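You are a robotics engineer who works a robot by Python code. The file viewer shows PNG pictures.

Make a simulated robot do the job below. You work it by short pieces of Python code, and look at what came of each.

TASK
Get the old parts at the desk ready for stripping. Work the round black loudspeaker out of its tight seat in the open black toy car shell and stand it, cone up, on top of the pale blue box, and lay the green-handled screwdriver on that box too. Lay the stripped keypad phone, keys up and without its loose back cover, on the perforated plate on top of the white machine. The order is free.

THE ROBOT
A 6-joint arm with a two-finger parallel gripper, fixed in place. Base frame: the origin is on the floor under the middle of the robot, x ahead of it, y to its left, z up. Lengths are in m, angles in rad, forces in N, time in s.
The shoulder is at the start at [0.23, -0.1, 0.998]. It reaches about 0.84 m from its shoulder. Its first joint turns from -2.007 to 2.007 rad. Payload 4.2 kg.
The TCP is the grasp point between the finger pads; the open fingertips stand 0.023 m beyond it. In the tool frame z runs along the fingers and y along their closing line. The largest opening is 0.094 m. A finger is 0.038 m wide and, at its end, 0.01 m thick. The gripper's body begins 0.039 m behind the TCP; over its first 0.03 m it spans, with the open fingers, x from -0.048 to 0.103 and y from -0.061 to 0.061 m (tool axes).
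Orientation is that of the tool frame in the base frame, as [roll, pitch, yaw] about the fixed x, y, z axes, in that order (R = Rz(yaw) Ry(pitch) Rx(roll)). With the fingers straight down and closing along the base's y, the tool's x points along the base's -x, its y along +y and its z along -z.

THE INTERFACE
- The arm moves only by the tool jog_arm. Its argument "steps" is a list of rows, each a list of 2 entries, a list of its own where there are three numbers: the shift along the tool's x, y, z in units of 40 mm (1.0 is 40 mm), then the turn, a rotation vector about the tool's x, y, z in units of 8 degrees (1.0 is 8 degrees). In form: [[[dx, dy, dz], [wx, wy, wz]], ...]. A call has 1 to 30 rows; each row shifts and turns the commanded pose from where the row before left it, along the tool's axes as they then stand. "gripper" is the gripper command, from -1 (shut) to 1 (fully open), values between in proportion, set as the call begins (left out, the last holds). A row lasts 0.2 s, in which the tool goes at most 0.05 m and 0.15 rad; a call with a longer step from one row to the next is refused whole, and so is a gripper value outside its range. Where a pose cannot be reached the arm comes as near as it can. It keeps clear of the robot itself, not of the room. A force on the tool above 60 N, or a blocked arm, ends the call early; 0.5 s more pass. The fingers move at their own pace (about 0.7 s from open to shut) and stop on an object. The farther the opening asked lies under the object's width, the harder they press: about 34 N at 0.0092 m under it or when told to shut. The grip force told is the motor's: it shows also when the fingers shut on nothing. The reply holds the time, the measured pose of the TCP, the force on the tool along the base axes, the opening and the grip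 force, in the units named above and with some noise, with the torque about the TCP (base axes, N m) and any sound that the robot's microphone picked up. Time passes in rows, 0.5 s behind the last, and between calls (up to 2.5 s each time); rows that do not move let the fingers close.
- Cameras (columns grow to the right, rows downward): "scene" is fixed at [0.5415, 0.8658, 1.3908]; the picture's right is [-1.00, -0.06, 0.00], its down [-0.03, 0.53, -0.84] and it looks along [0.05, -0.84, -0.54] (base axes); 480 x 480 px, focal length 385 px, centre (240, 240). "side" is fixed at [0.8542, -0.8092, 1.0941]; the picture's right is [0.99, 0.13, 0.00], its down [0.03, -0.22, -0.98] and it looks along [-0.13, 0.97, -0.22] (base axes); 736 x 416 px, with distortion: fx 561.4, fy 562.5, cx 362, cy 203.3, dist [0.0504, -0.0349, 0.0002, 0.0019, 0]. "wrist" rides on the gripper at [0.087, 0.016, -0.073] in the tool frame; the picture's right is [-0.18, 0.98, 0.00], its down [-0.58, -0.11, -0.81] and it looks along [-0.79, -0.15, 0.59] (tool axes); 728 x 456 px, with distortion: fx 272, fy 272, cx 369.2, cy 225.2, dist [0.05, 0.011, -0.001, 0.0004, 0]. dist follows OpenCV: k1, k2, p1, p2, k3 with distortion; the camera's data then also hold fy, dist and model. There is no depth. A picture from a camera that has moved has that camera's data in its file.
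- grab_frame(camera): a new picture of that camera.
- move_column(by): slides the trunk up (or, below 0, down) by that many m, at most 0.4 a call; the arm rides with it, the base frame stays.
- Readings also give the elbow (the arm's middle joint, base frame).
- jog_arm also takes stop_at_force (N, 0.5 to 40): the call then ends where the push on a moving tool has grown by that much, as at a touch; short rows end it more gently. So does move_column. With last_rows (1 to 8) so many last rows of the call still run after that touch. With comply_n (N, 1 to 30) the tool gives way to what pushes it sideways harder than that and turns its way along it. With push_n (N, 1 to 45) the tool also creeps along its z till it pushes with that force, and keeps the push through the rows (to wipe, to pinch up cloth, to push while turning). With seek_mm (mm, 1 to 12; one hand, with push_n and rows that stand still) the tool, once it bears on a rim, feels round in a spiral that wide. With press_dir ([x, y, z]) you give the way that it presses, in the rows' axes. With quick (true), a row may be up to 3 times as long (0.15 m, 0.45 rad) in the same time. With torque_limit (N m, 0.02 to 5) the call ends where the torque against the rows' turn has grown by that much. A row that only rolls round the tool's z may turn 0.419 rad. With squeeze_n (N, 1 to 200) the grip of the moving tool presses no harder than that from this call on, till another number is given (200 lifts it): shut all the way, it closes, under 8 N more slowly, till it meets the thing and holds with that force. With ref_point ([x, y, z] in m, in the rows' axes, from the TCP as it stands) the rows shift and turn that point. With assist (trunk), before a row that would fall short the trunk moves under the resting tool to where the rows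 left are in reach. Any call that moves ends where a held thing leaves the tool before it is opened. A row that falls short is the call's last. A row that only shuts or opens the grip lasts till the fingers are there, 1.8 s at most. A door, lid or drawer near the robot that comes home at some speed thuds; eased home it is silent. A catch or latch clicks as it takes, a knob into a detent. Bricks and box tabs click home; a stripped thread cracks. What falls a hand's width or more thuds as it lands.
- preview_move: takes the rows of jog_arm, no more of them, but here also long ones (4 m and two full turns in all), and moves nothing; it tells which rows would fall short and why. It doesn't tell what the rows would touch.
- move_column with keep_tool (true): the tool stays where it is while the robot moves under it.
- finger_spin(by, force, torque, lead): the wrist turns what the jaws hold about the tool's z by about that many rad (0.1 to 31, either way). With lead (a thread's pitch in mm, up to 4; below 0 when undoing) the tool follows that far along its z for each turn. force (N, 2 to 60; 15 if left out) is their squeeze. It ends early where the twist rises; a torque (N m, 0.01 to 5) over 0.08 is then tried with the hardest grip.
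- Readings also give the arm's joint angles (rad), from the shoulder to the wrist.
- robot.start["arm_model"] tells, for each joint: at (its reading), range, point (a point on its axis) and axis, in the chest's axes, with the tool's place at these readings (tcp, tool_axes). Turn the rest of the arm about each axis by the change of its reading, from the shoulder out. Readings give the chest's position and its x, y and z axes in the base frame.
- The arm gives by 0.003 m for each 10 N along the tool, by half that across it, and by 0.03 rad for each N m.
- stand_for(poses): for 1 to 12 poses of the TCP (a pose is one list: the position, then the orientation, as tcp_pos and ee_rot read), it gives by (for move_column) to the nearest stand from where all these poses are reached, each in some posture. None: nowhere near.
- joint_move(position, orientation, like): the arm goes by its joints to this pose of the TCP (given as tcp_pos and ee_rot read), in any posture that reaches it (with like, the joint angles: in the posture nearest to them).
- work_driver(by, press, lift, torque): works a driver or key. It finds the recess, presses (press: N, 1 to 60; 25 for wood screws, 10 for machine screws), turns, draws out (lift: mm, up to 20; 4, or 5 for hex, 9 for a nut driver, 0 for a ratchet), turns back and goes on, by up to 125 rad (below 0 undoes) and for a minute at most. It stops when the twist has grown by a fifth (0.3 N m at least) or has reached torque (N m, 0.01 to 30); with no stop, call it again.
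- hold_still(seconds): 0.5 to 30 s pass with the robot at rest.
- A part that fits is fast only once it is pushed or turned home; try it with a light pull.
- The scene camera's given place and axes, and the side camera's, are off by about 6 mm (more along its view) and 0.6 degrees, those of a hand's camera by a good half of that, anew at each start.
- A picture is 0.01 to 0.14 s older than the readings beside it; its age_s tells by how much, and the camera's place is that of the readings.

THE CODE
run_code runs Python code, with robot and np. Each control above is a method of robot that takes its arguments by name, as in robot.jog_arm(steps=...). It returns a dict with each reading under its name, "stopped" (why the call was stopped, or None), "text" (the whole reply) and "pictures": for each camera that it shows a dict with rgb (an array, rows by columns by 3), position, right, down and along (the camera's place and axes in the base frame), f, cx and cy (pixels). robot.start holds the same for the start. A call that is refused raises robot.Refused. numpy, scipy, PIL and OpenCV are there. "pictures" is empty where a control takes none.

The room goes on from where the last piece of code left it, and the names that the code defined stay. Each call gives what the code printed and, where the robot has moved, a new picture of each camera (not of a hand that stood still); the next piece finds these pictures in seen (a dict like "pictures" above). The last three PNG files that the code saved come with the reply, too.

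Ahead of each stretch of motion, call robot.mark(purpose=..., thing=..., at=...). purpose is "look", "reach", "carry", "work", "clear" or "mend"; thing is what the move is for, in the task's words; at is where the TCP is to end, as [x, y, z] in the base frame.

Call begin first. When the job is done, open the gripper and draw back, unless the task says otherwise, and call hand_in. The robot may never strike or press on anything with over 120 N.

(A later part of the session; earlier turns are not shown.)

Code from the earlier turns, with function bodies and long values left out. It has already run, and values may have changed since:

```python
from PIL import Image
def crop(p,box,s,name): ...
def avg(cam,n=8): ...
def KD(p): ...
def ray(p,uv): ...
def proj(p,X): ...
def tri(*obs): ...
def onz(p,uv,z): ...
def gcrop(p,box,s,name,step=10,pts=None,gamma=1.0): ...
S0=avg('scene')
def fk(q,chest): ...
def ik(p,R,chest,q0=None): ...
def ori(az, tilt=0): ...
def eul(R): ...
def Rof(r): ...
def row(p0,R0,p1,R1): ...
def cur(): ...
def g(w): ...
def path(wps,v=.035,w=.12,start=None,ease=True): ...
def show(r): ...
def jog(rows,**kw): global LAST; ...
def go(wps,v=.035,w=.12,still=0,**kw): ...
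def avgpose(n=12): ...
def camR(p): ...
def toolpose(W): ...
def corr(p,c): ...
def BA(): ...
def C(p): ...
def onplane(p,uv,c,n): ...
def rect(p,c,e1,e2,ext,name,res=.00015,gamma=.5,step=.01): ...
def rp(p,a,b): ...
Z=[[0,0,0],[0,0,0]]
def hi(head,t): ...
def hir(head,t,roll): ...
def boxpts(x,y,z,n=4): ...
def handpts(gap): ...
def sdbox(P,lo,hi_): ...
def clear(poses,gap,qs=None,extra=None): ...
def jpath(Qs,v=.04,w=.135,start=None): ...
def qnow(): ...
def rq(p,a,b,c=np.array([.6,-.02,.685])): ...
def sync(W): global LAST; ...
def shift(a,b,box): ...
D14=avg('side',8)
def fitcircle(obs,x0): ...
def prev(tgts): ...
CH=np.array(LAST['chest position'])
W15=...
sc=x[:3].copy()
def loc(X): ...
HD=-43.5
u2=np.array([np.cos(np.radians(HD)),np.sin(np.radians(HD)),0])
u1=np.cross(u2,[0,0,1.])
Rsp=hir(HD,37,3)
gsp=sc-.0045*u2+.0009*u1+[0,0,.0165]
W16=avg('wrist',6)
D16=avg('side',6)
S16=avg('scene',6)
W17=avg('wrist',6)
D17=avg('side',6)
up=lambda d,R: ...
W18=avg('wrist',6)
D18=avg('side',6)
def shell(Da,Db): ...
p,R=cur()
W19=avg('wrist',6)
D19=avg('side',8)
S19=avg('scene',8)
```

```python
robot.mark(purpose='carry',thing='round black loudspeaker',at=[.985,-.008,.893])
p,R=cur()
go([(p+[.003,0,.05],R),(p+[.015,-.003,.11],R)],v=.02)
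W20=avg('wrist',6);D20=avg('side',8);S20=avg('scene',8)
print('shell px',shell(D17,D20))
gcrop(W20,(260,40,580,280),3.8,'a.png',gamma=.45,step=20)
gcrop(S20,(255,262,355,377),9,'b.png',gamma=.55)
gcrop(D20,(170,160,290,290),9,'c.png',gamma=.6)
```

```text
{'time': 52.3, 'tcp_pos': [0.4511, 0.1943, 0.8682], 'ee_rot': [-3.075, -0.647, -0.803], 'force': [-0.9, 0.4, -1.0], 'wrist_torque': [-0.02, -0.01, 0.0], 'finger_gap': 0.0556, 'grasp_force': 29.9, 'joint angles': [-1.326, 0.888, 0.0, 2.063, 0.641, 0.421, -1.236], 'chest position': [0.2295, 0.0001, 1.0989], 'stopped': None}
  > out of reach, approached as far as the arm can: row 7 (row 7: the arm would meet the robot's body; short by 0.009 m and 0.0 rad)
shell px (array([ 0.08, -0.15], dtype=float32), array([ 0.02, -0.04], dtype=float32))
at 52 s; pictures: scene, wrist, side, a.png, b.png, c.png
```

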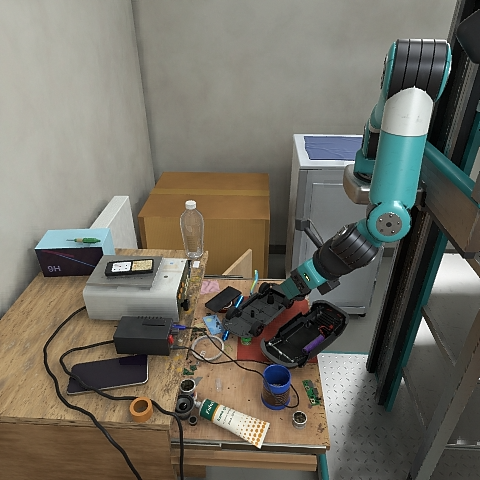

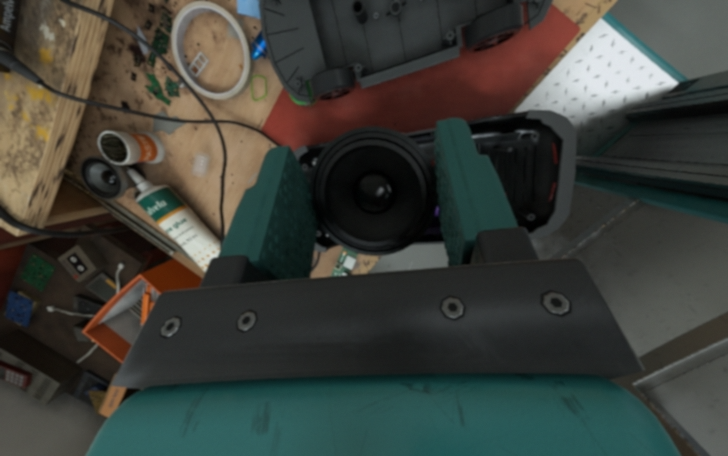

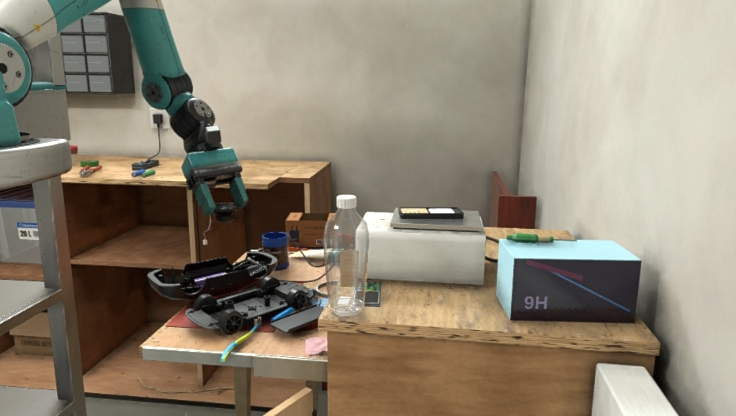

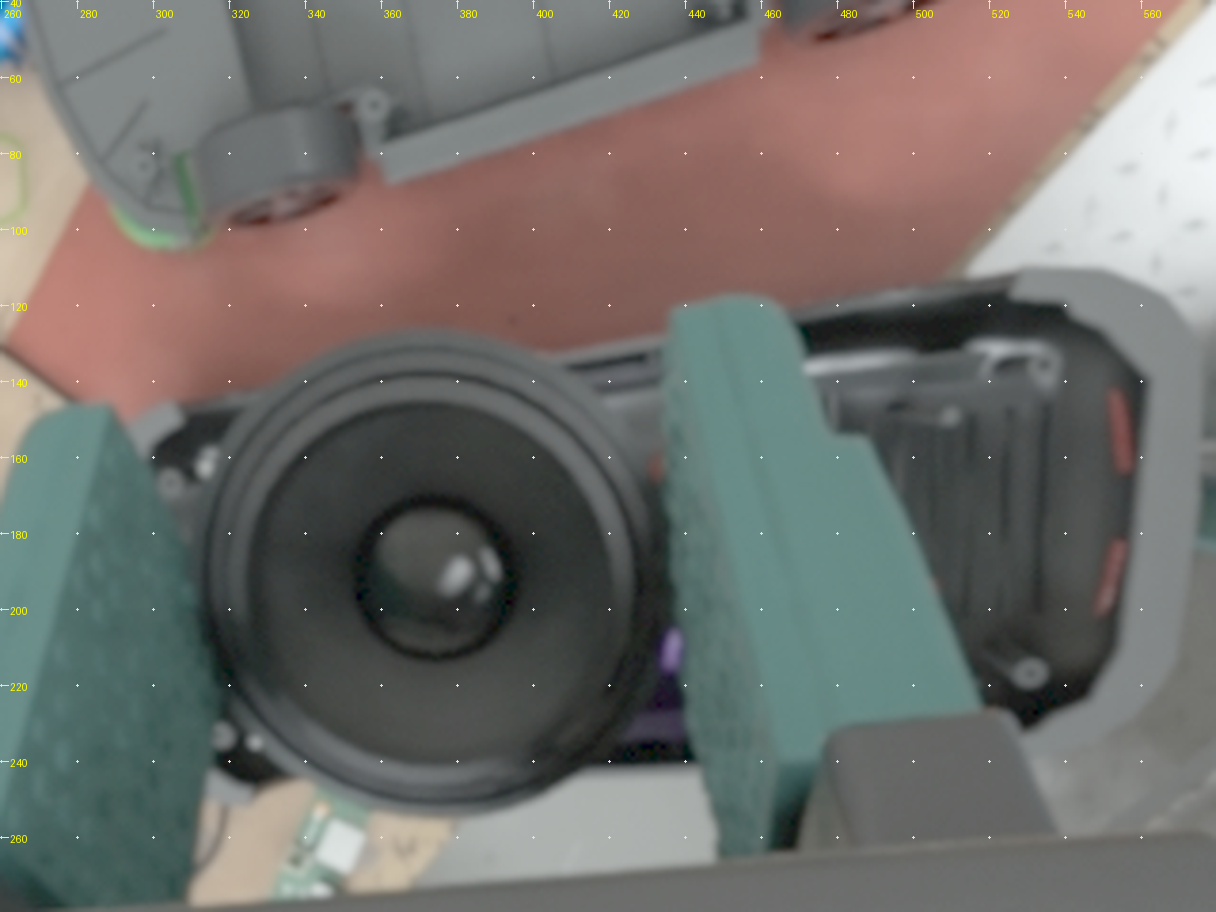

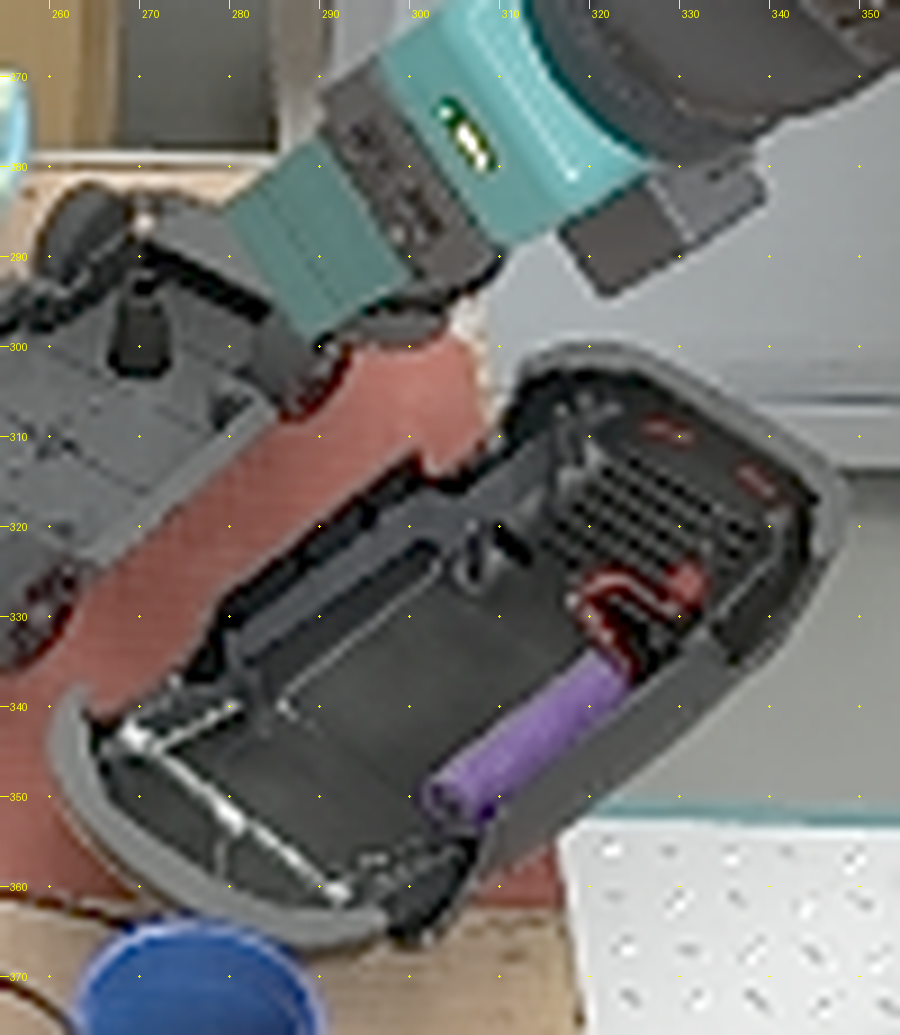

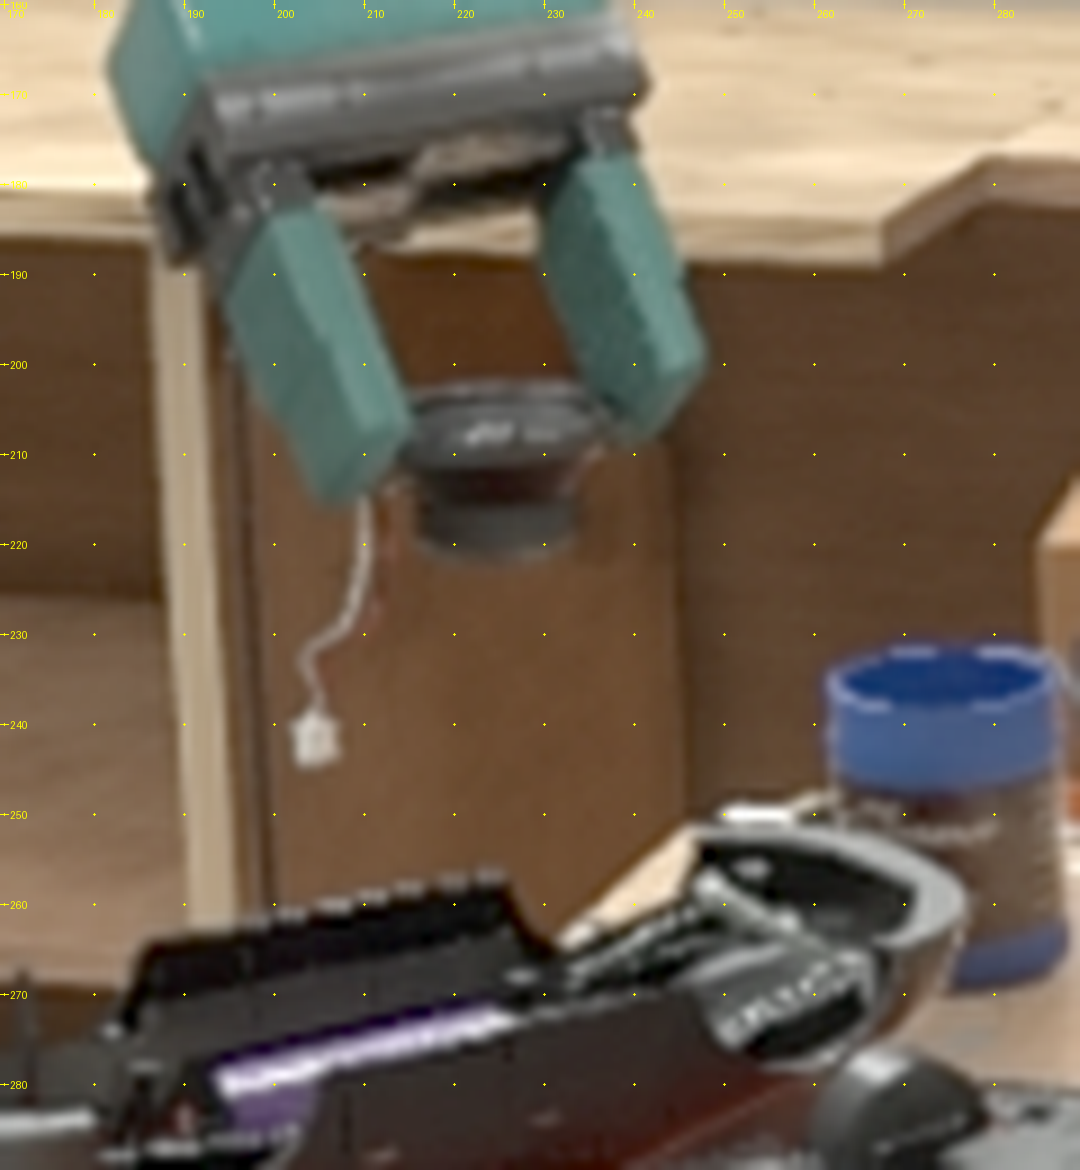

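```python
sp=np.vstack([np.array([Rsp.T@(.0045*u2+.029*(np.cos(a)*u1+np.sin(a)*u2)+[0,0,z]) for a in np.arange(0,6.2,.8) for z in(-.016,-.045)]),[Rsp.T@(.037*u1+[0,0,-.09])]])
pF=np.array([1.018,.014,.945]);RF=hir(-5,55,3)
qF,e=ik(pF,RF,CH,[-.2,1.35,0,.5,.2,.4,-2.9]);print(qF,e)
qa=ik(np.array([.57,.175,.935]),hir(-36,25,2),CH,[-.9,.7,0,1.9,.45,.4,-1.8])[0]
qb=ik(np.array([.74,.11,.99]),hir(-20,23,2),CH,[-.55,.7,0,1.6,.3,.45,-2.5])[0]
qc=ik(np.array([.92,.045,.98]),hir(-8,42,3),CH,[-.3,.95,0,1.1,.2,.4,-2.85])[0]
rows,poses,qs=jpath([qnow(),qa,qb,qc,qF],v=.032)
cl=clear(poses,.056,qs,sp);print(len(rows),cl)
for (p,R),q in zip(poses,qs): print(p.round(3),q.round(2),R[:,2].round(2))
t=robot.preview_move(steps=rows)['text'];print(t)
if e<1e-3 and min(v[0] for k,v in cl.items() if k!='box')>.025 and t.startswith('every') and qs[:,5].min()>.1:
    jog(rows)
    W21=avg('wrist',6);D21=avg('side',6);S21=avg('scene',6)
    gcrop(D21,(470,130,660,280),6,'b.png',gamma=.8)
    gcrop(S21,(30,180,130,260),11,'c.png',gamma=.8)
```

```text
[-0.212  1.429  0.     0.474  0.224  0.288 -2.989] 0.0
21 {'bottle': (0.081, 13), 'machine': (0.048, 10), 'desk': (0.101, 21), 'box': (0.01, 21), 'cup': (0.103, 0), 'psu': (0.136, 8)}
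[0.451 0.194 0.868] [-1.32  0.89  0.    2.06  0.64  0.42 -1.24] [ 0.47 -0.39 -0.8 ]
[0.464 0.194 0.877] [-1.27  0.85  0.    2.06  0.62  0.41 -1.3 ] [ 0.44 -0.37 -0.82]
[0.491 0.194 0.895] [-1.18  0.79  0.    2.05  0.58  0.4  -1.42] [ 0.41 -0.33 -0.85]
[0.517 0.191 0.913] [-1.1   0.74  0.    2.04  0.54  0.39 -1.53] [ 0.39 -0.28 -0.88]
[0.545 0.186 0.928] [-1.01  0.7   0.    2.02  0.51  0.39 -1.65] [ 0.38 -0.24 -0.89]
[0.573 0.174 0.935] [-0.92  0.68  0.    1.99  0.47  0.39 -1.79] [ 0.36 -0.22 -0.91]
[0.601 0.16  0.939] [-0.83  0.68  0.    1.95  0.43  0.4  -1.93] [ 0.34 -0.21 -0.92]
[0.63  0.149 0.946] [-0.75  0.68  0.    1.89  0.4   0.42 -2.06] [ 0.32 -0.19 -0.93]
[0.659 0.139 0.955] [-0.68  0.69  0.    1.83  0.38  0.44 -2.18] [ 0.32 -0.17 -0.93]
[0.687 0.129 0.966] [-0.62  0.69  0.    1.77  0.35  0.46 -2.29] [ 0.33 -0.14 -0.93]
[0.715 0.119 0.978] [-0.57  0.7   0.    1.7   0.33  0.48 -2.38] [ 0.35 -0.12 -0.93]
[0.742 0.109 0.991] [-0.52  0.71  0.    1.64  0.32  0.48 -2.46] [ 0.38 -0.1  -0.92]
[0.771 0.099 1.001] [-0.48  0.72  0.    1.57  0.31  0.46 -2.54] [ 0.43 -0.08 -0.9 ]
[0.801 0.089 1.004] [-0.43  0.76  0.    1.51  0.3   0.43 -2.61] [ 0.48 -0.07 -0.88]
[0.831 0.078 1.002] [-0.4   0.81  0.    1.44  0.29  0.38 -2.68] [ 0.53 -0.06 -0.84]
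[0.86  0.068 0.996] [-0.36  0.87  0.    1.36  0.28  0.33 -2.73] [ 0.58 -0.06 -0.81]
[0.889 0.057 0.989] [-0.33  0.93  0.    1.27  0.27  0.29 -2.79] [ 0.63 -0.05 -0.78]
[0.918 0.046 0.981] [-0.3   1.01  0.    1.15  0.26  0.27 -2.84] [ 0.67 -0.05 -0.74]
[0.947 0.036 0.973] [-0.27  1.1   0.    1.01  0.25  0.27 -2.89] [ 0.7  -0.05 -0.71]
[0.977 0.029 0.964] [-0.25  1.21  0.    0.84  0.24  0.28 -2.93] [ 0.74 -0.05 -0.67]
[1.005 0.02  0.952] [-0.22  1.34  0.    0.61  0.23  0.28 -2.97] [ 0.79 -0.04 -0.61]
[1.018 0.014 0.945] [-0.21  1.43  0.    0.47  0.22  0.29 -2.99] [ 0.82 -0.04 -0.57]
every row is in reach
{'time': 57.1, 'tcp_pos': [1.019, 0.0149, 0.9445], 'ee_rot': [-3.049, -0.957, -0.164], 'force': [0.5, 0.1, -0.9], 'wrist_torque': [0.03, -0.01, 0.0], 'finger_gap': 0.0556, 'grasp_force': 29.5, 'joint angles': [-0.215, 1.443, 0.0, 0.447, 0.227, 0.302, -2.99], 'chest position': [0.2295, 0.0001, 1.099], 'stopped': None}
at 58 s; pictures: scene, wrist, side, b.png, c.png
```

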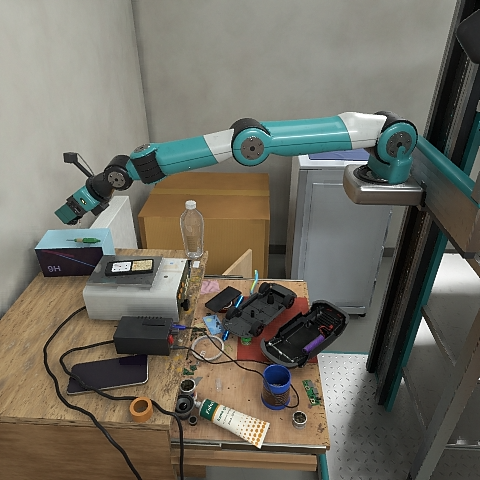

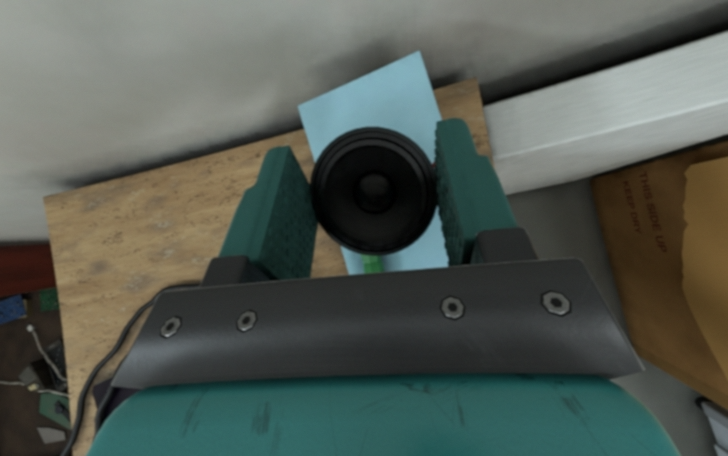

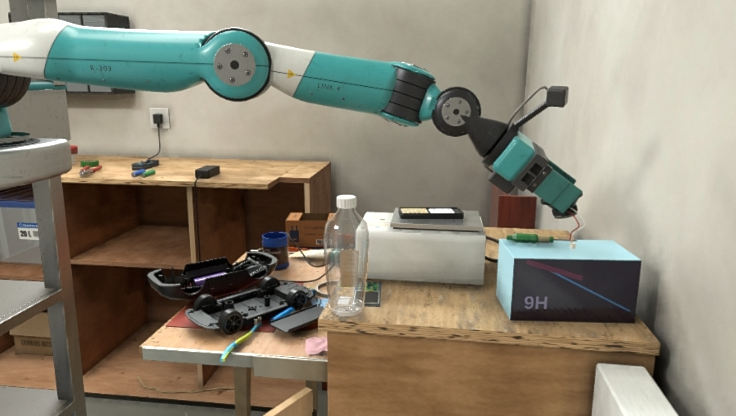

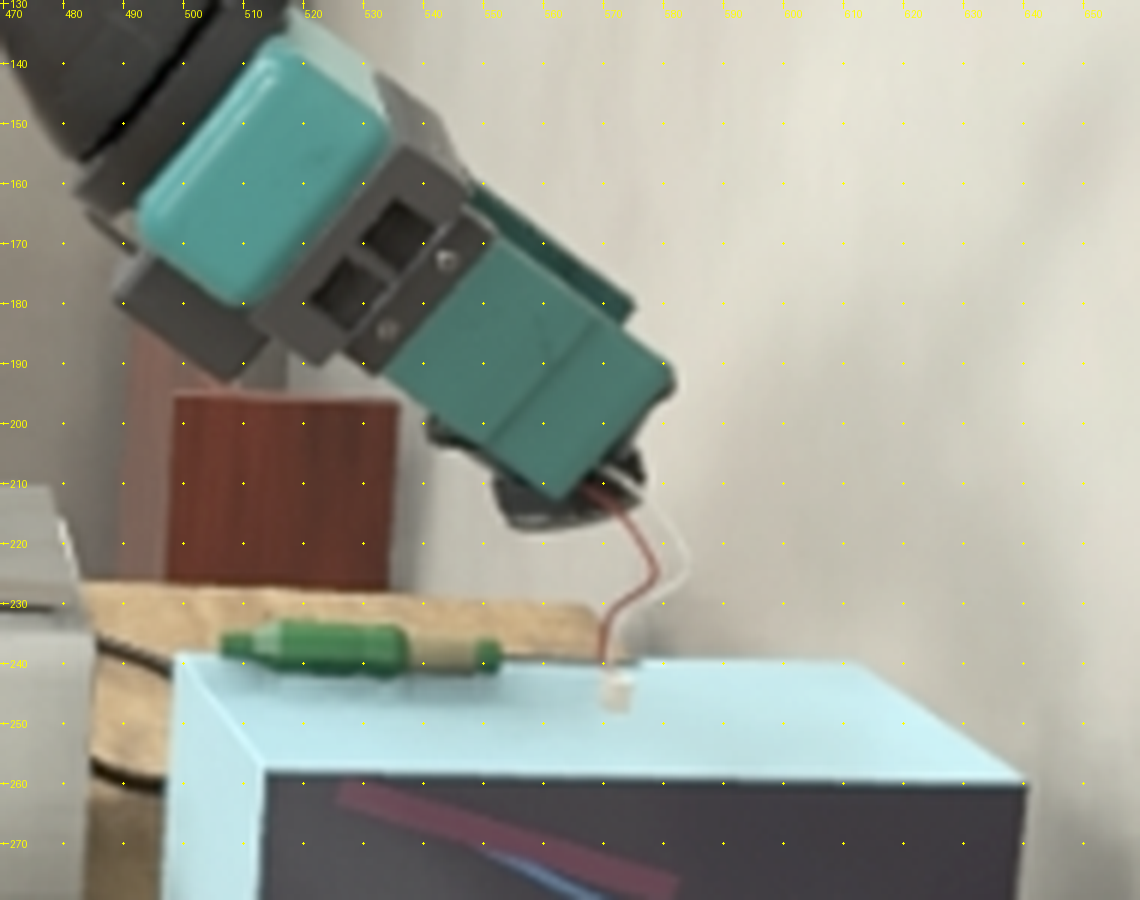

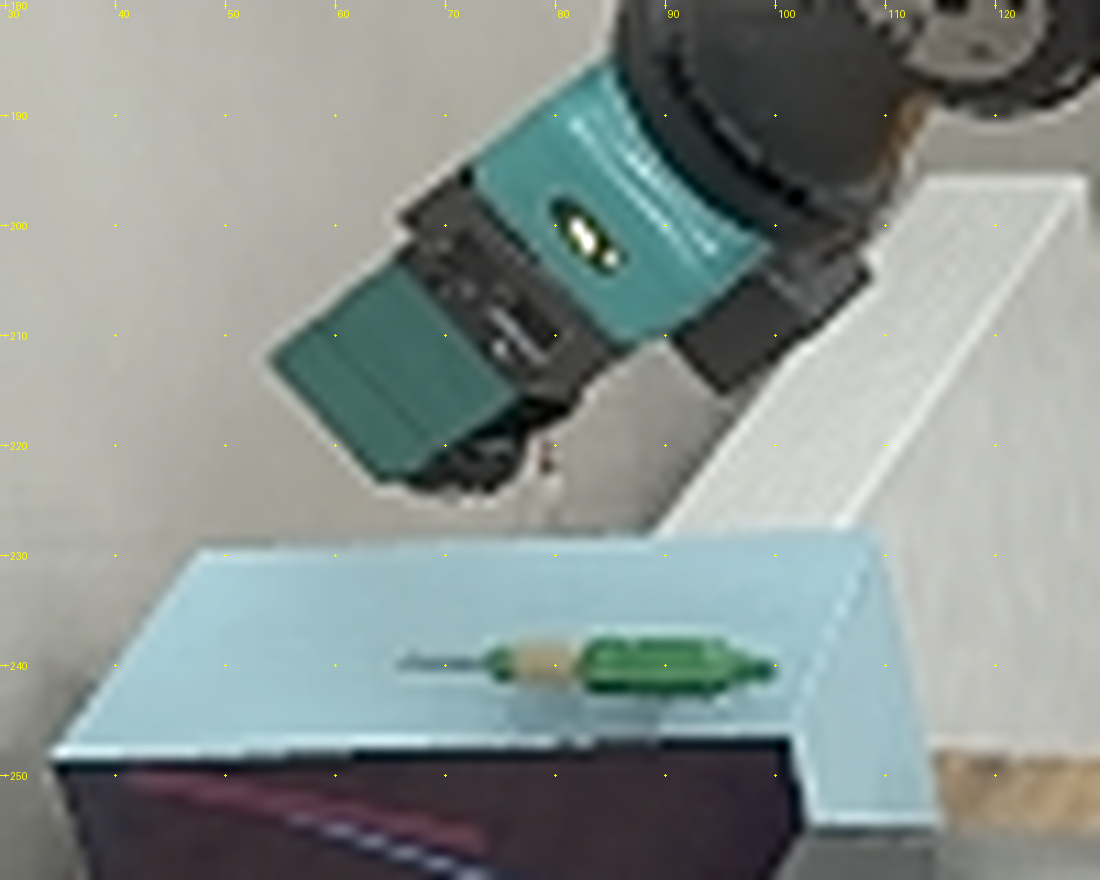

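```python
print('plug',tri((C(D21),(572,245)),(C(S21),(79.3,226))))
sync(W21)
wps=[([1.006,.014,.926],hir(-5,49,3)),([.984,-.009,.901],hir(-8,39,3.3))]
rows,poses=path(wps,v=.009,w=.05)
t=robot.preview_move(steps=rows)['text'];print(len(rows),t)
if t.startswith('every'):
    jog(rows)
    W22=avg('wrist',6);D22=avg('side',8);S22=avg('scene',6)
    rect(C(W22),np.array([1.0,.02,.850]),np.array([1.,0,0]),np.array([0,1.,0]),(.15,.09),'a.png',gamma=.8,res=.00025)
    gcrop(D22,(490,200,600,280),11,'b.png',gamma=.7)
    gcrop(S22,(50,200,130,260),14,'c.png',gamma=.7)
```

```text
plug (array([ 1.0383, -0.0243,  0.8648]), [0.0022, 0.0022])
8 every row is in reach
{'time': 60.3, 'tcp_pos': [0.982, -0.0069, 0.8983], 'ee_rot': [-3.079, -0.681, -0.178], 'force': [0.0, 0.0, -0.9], 'wrist_torque': [-0.01, 0.0, 0.0], 'finger_gap': 0.0556, 'grasp_force': 29.9, 'joint angles': [-0.178, 1.396, 0.0, 0.576, 0.183, 0.497, -2.953], 'chest position': [0.2296, 0.0001, 1.0989], 'stopped': None}
at 60 s; pictures: scene, wrist, side, a.png, b.png, c.png
```

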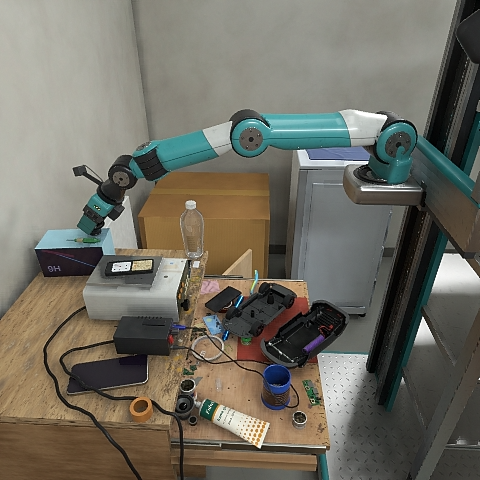

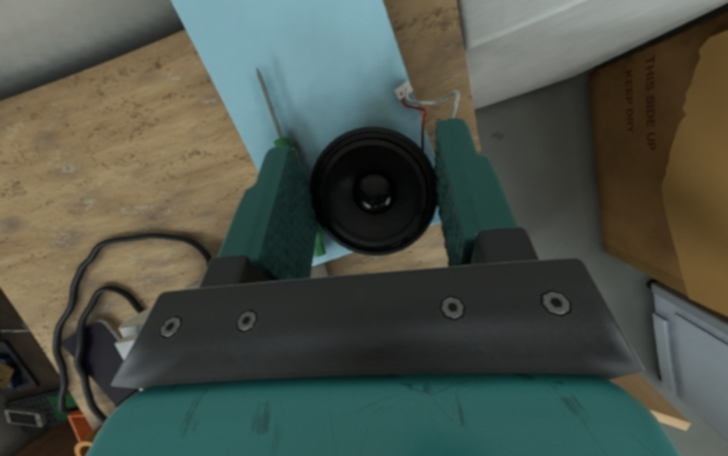

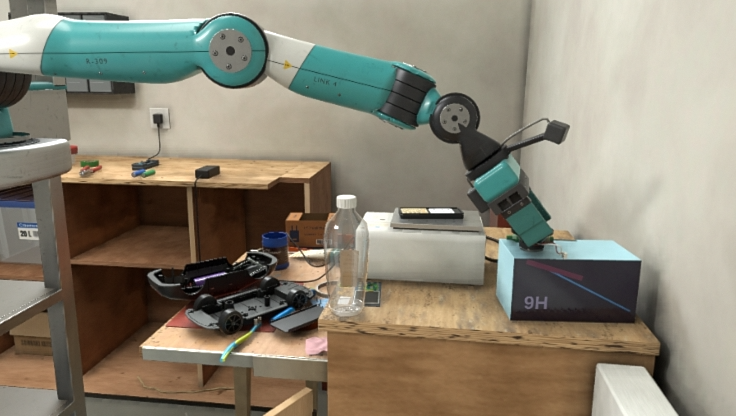

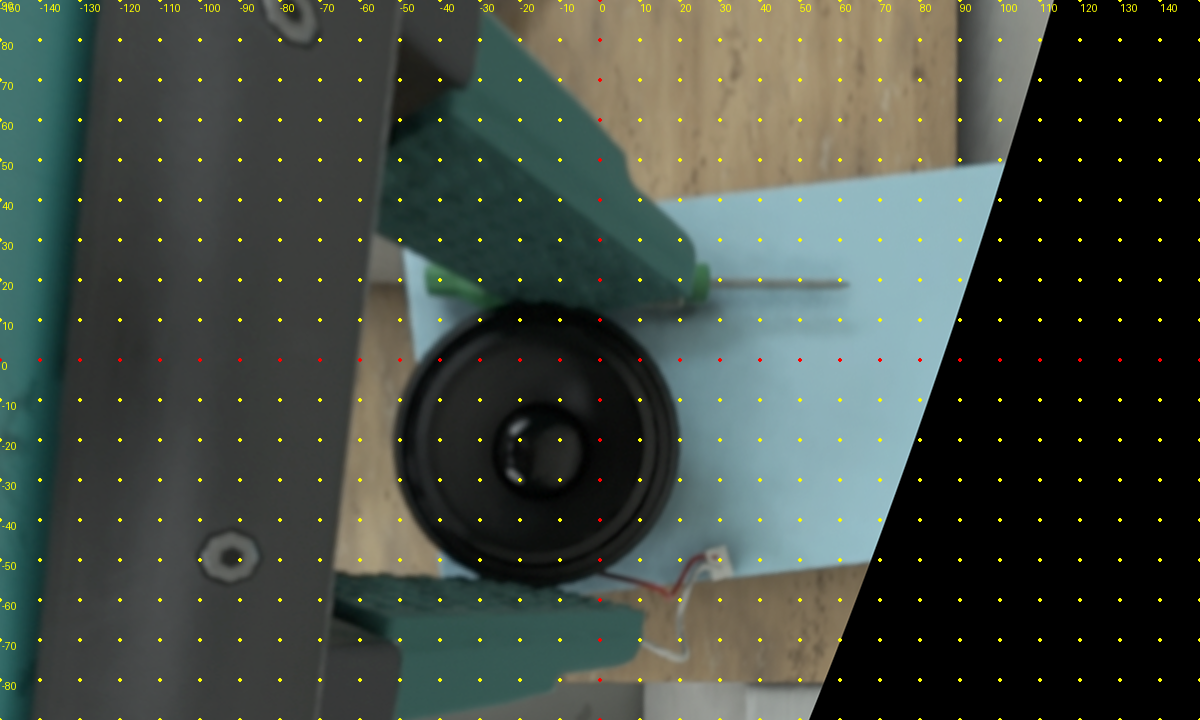

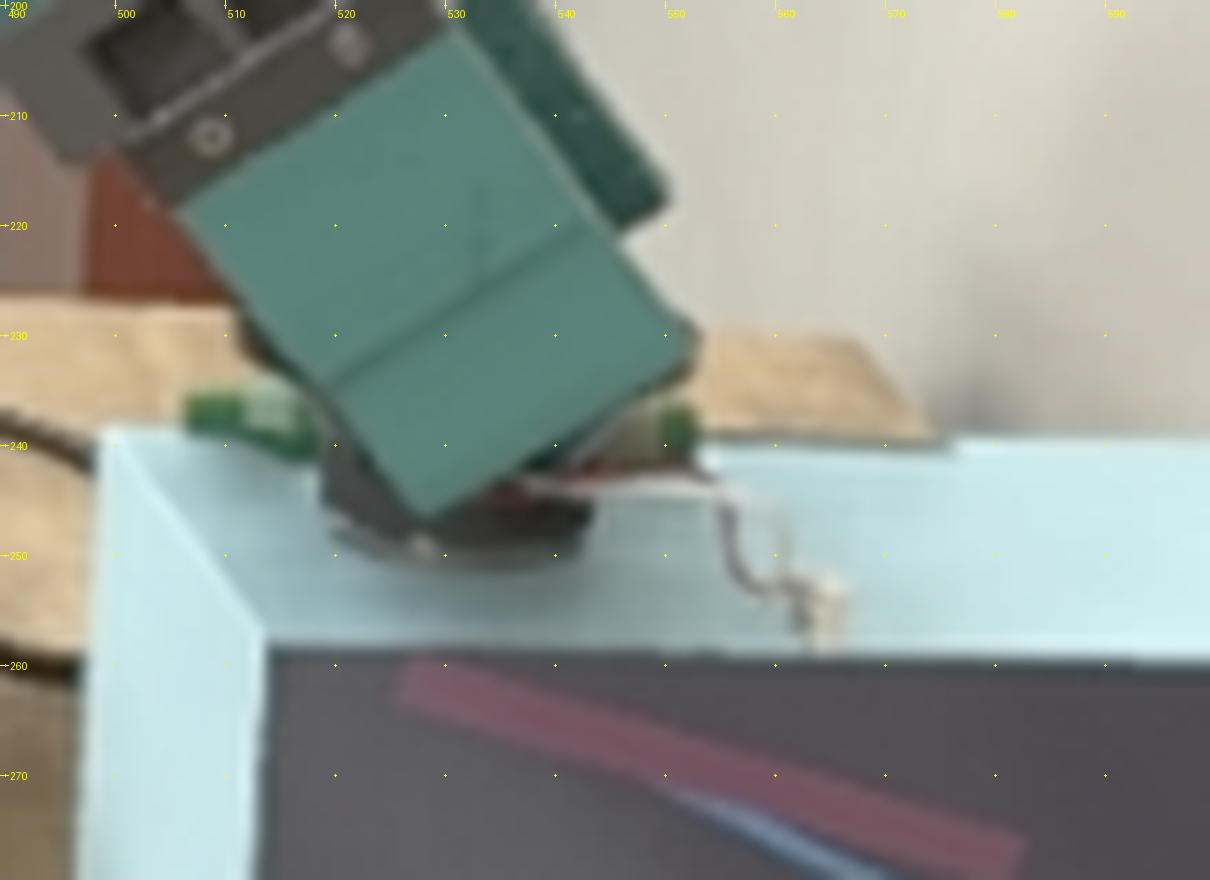

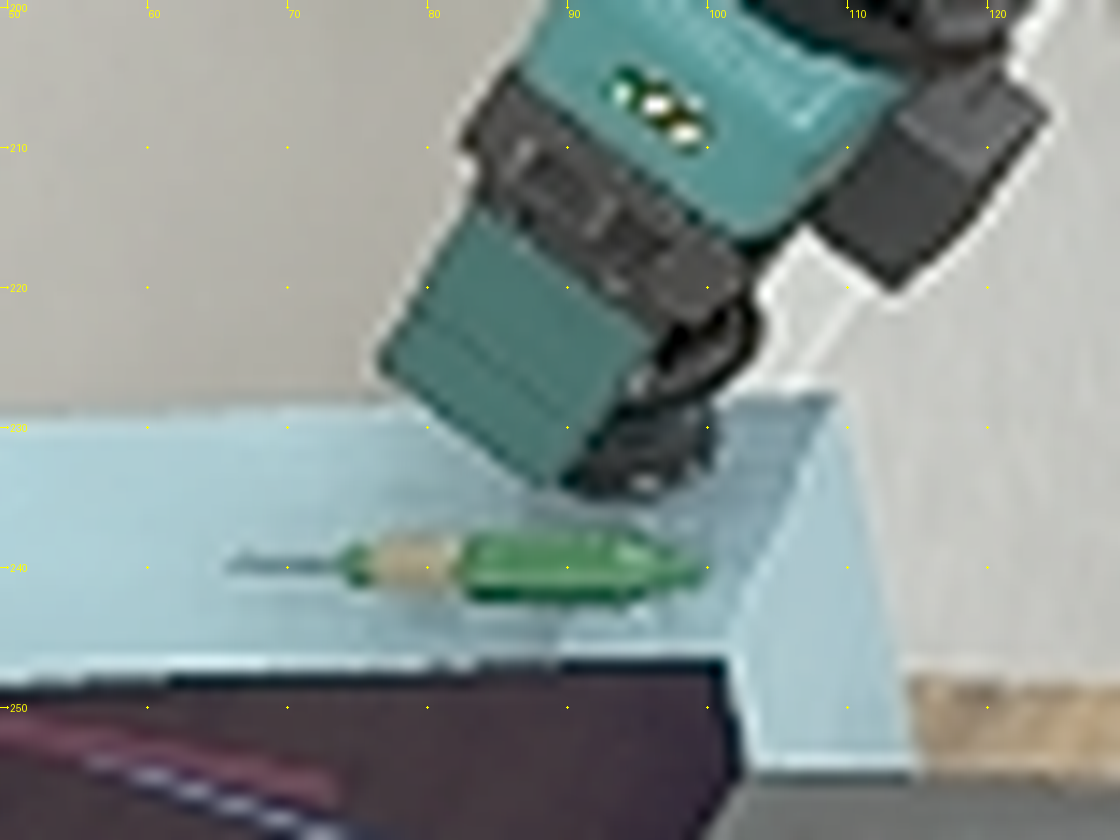

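```python
sync(W22)
r=go([([.9835,-.0075,.895],hir(-8,41,3.3)),([.9835,-.0075,.886],hir(-8,41,3.3))],v=.002,w=.02,stop_at_force=3.5)
W23=avg('wrist',6);D23=avg('side',8);S23=avg('scene',6)
rect(C(W23),np.array([1.0,.02,.850]),np.array([1.,0,0]),np.array([0,1.,0]),(.15,.09),'a.png',gamma=.8,res=.00025)
th=np.linspace(0,6.28,24);p,R=toolpose(W23);cc=p+R@Rsp.T@(.003*u2-.0009*u1+[0,0,-.0435]);print(p,cc)
gcrop(D23,(490,200,600,280),11,'b.png',gamma=.7,pts=proj(C(D23),np.c_[cc[0]+.0165*np.cos(th),cc[1]+.0165*np.sin(th),th*0+.8493]))
gcrop(S23,(50,200,130,260),14,'c.png',gamma=.7)
```

```text
{'time': 61.8, 'tcp_pos': [0.9827, -0.0083, 0.8966], 'ee_rot': [-3.067, -0.707, -0.187], 'force': [-0.4, -0.7, 1.7], 'wrist_torque': [0.01, 0.01, -0.02], 'finger_gap': 0.0556, 'grasp_force': 29.4, 'joint angles': [-0.176, 1.375, 0.0, 0.641, 0.176, 0.422, -2.939], 'chest position': [0.2295, -0.0, 1.0989], 'stopped': "stopped in row 5: the force on the tool changed by as much as was asked; the commanded pose now lies on the row's line, as far along as the tool got"}
  > stopped in row 5: the force on the tool changed by as much as was asked; the commanded pose now lies on the row's line, as far along as the tool got
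[ 0.98276718 -0.00740989  0.89656805] [ 0.98874787 -0.00700704  0.85336934]
at 62 s; pictures: scene, wrist, side, a.png, b.png, c.png
```

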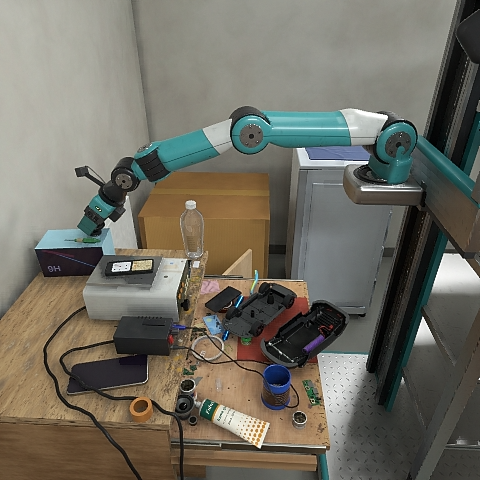

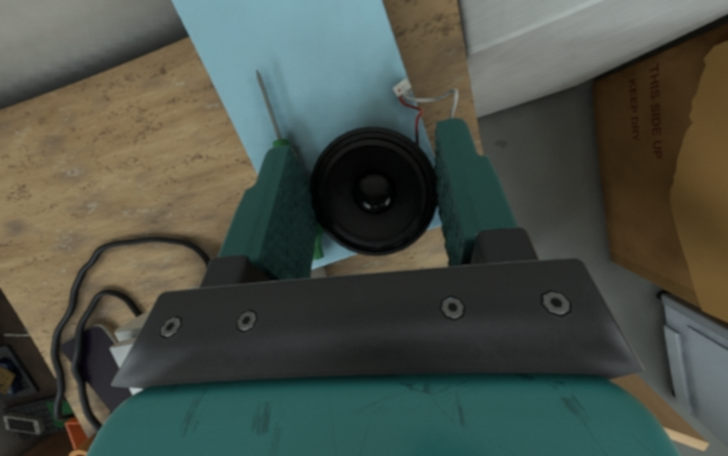

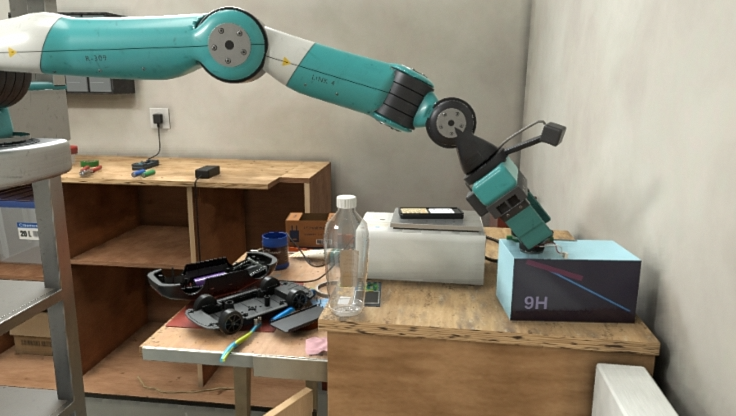

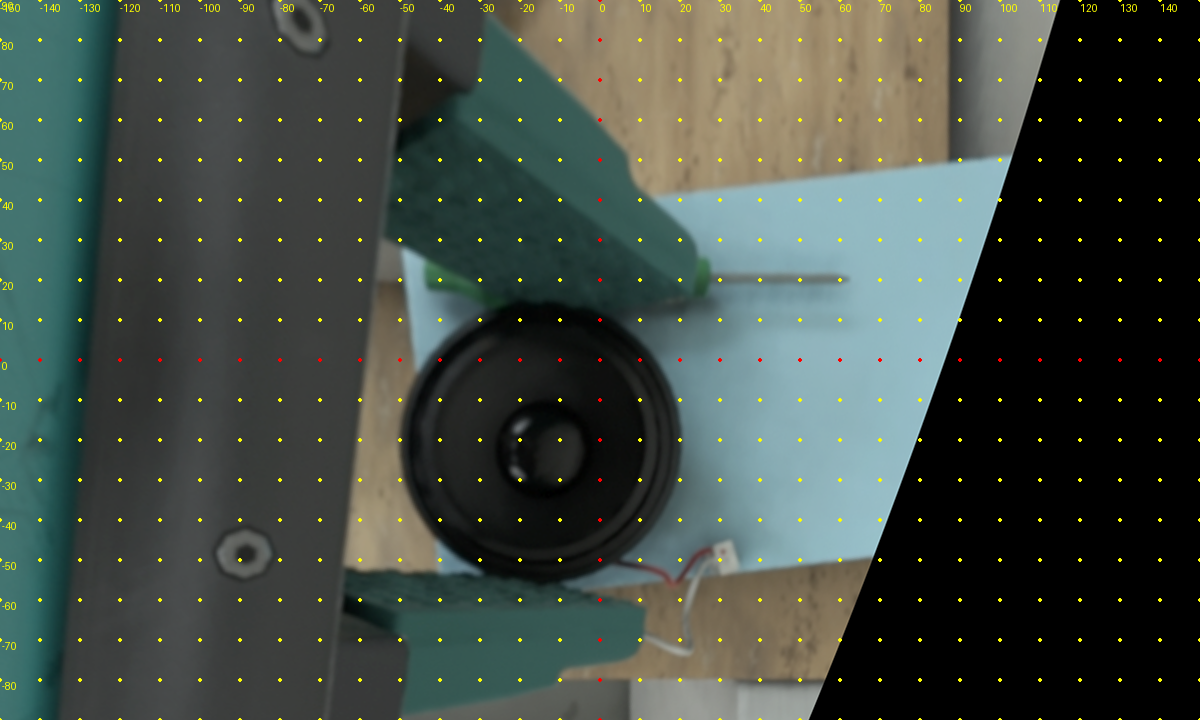

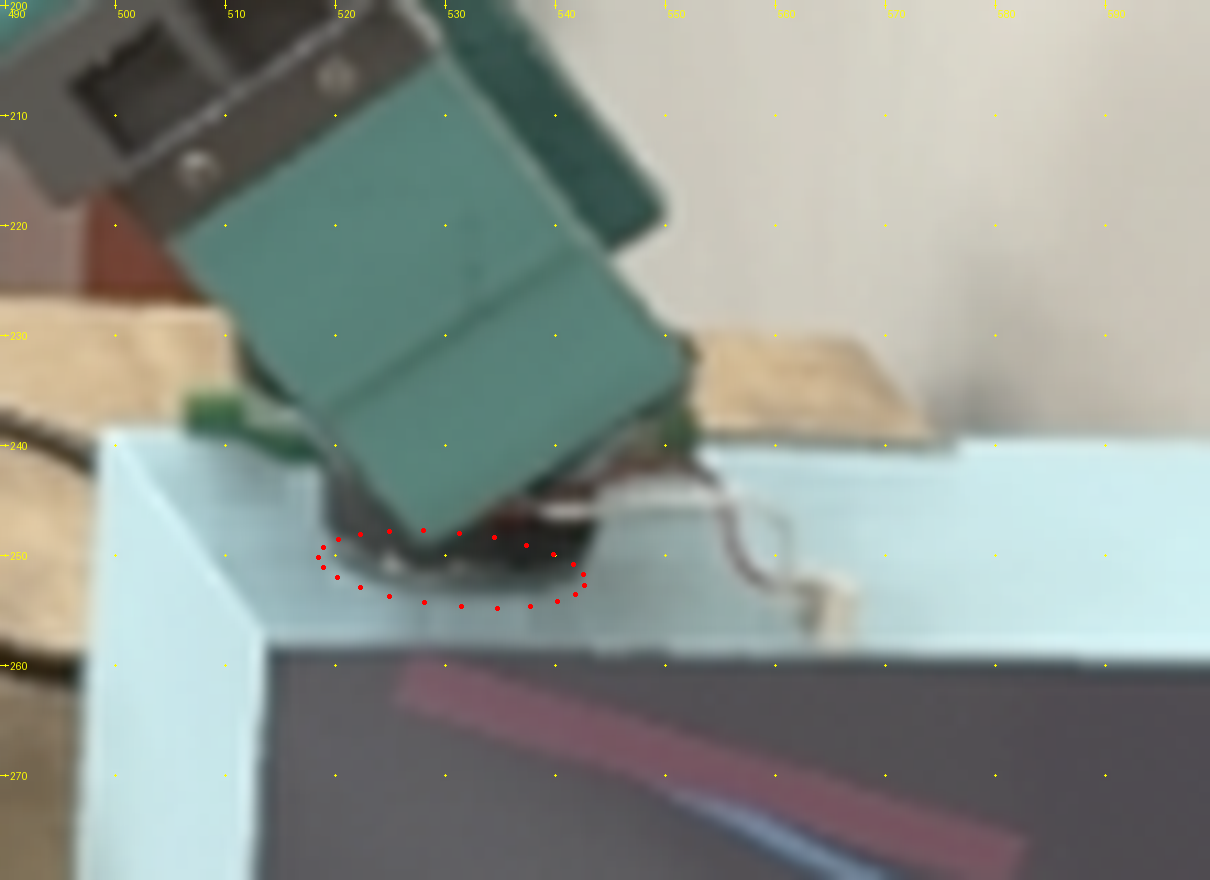

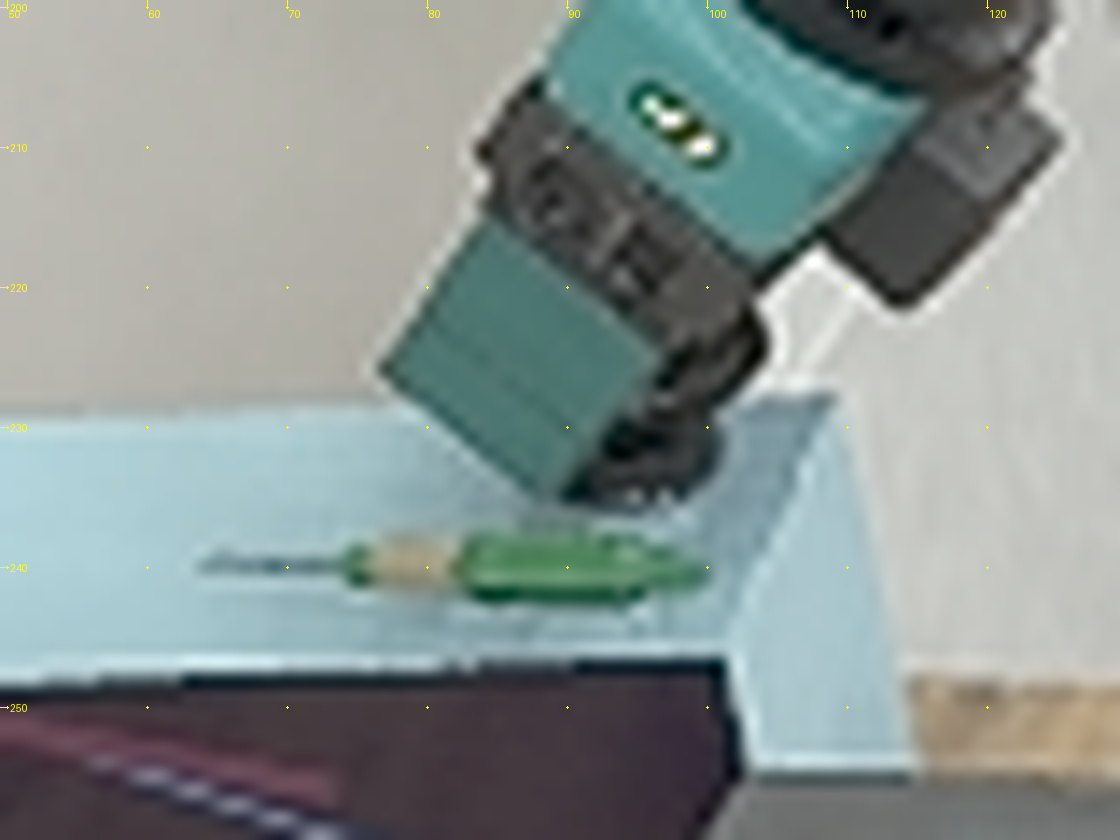

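```python
robot.mark(purpose='clear',thing='round black loudspeaker',at=[.925,0,.985])
p,R=cur();p1=p-[0,0,.0005]
rows,_=path([(p+[-.008,.001,.028],R)],v=.013,start=(p1,R))
jog([row(p,R,p1,R),Z]+rows,gripper=g(.063))
go([([.925,0,.985],R)],v=.028,gripper=1)
W24=avg('wrist',6);D24=avg('side',8);S24=avg('scene',8)
rect(C(W24),np.array([1.0,.02,.850]),np.array([1.,0,0]),np.array([0,1.,0]),(.15,.09),'a.png',gamma=.8,res=.00025)
gcrop(D24,(380,190,650,290),4.5,'b.png',gamma=.8,step=50)
d=np.abs(S24['rgb'].astype(int)-S0['rgb']).clip(0,85)*3
Image.fromarray(np.vstack([S24['rgb'][190:460,0:360],d.astype(np.uint8)[190:460,0:360]])).resize((900,1350),Image.LANCZOS).save('c.png')
```

```text
{'time': 63.9, 'tcp_pos': [0.9751, -0.0067, 0.9259], 'ee_rot': [-3.067, -0.707, -0.185], 'force': [0.3, 0.1, -0.8], 'wrist_torque': [0.0, -0.03, 0.03], 'finger_gap': 0.0633, 'grasp_force': 0.0, 'joint angles': [-0.182, 1.276, 0.0, 0.763, 0.176, 0.4, -2.932], 'chest position': [0.2296, -0.0, 1.0989], 'stopped': None}
{'time': 65.1, 'tcp_pos': [0.9249, -0.0005, 0.9845], 'ee_rot': [-3.064, -0.712, -0.196], 'force': [1.0, 0.2, 0.2], 'wrist_torque': [0.02, -0.03, -0.01], 'finger_gap': 0.0938, 'grasp_force': 0.0, 'joint angles': [-0.209, 0.988, 0.0, 1.176, 0.194, 0.276, -2.887], 'chest position': [0.2296, -0.0, 1.0989], 'stopped': None}
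at 65 s; pictures: scene, wrist, side, a.png, b.png, c.png
```

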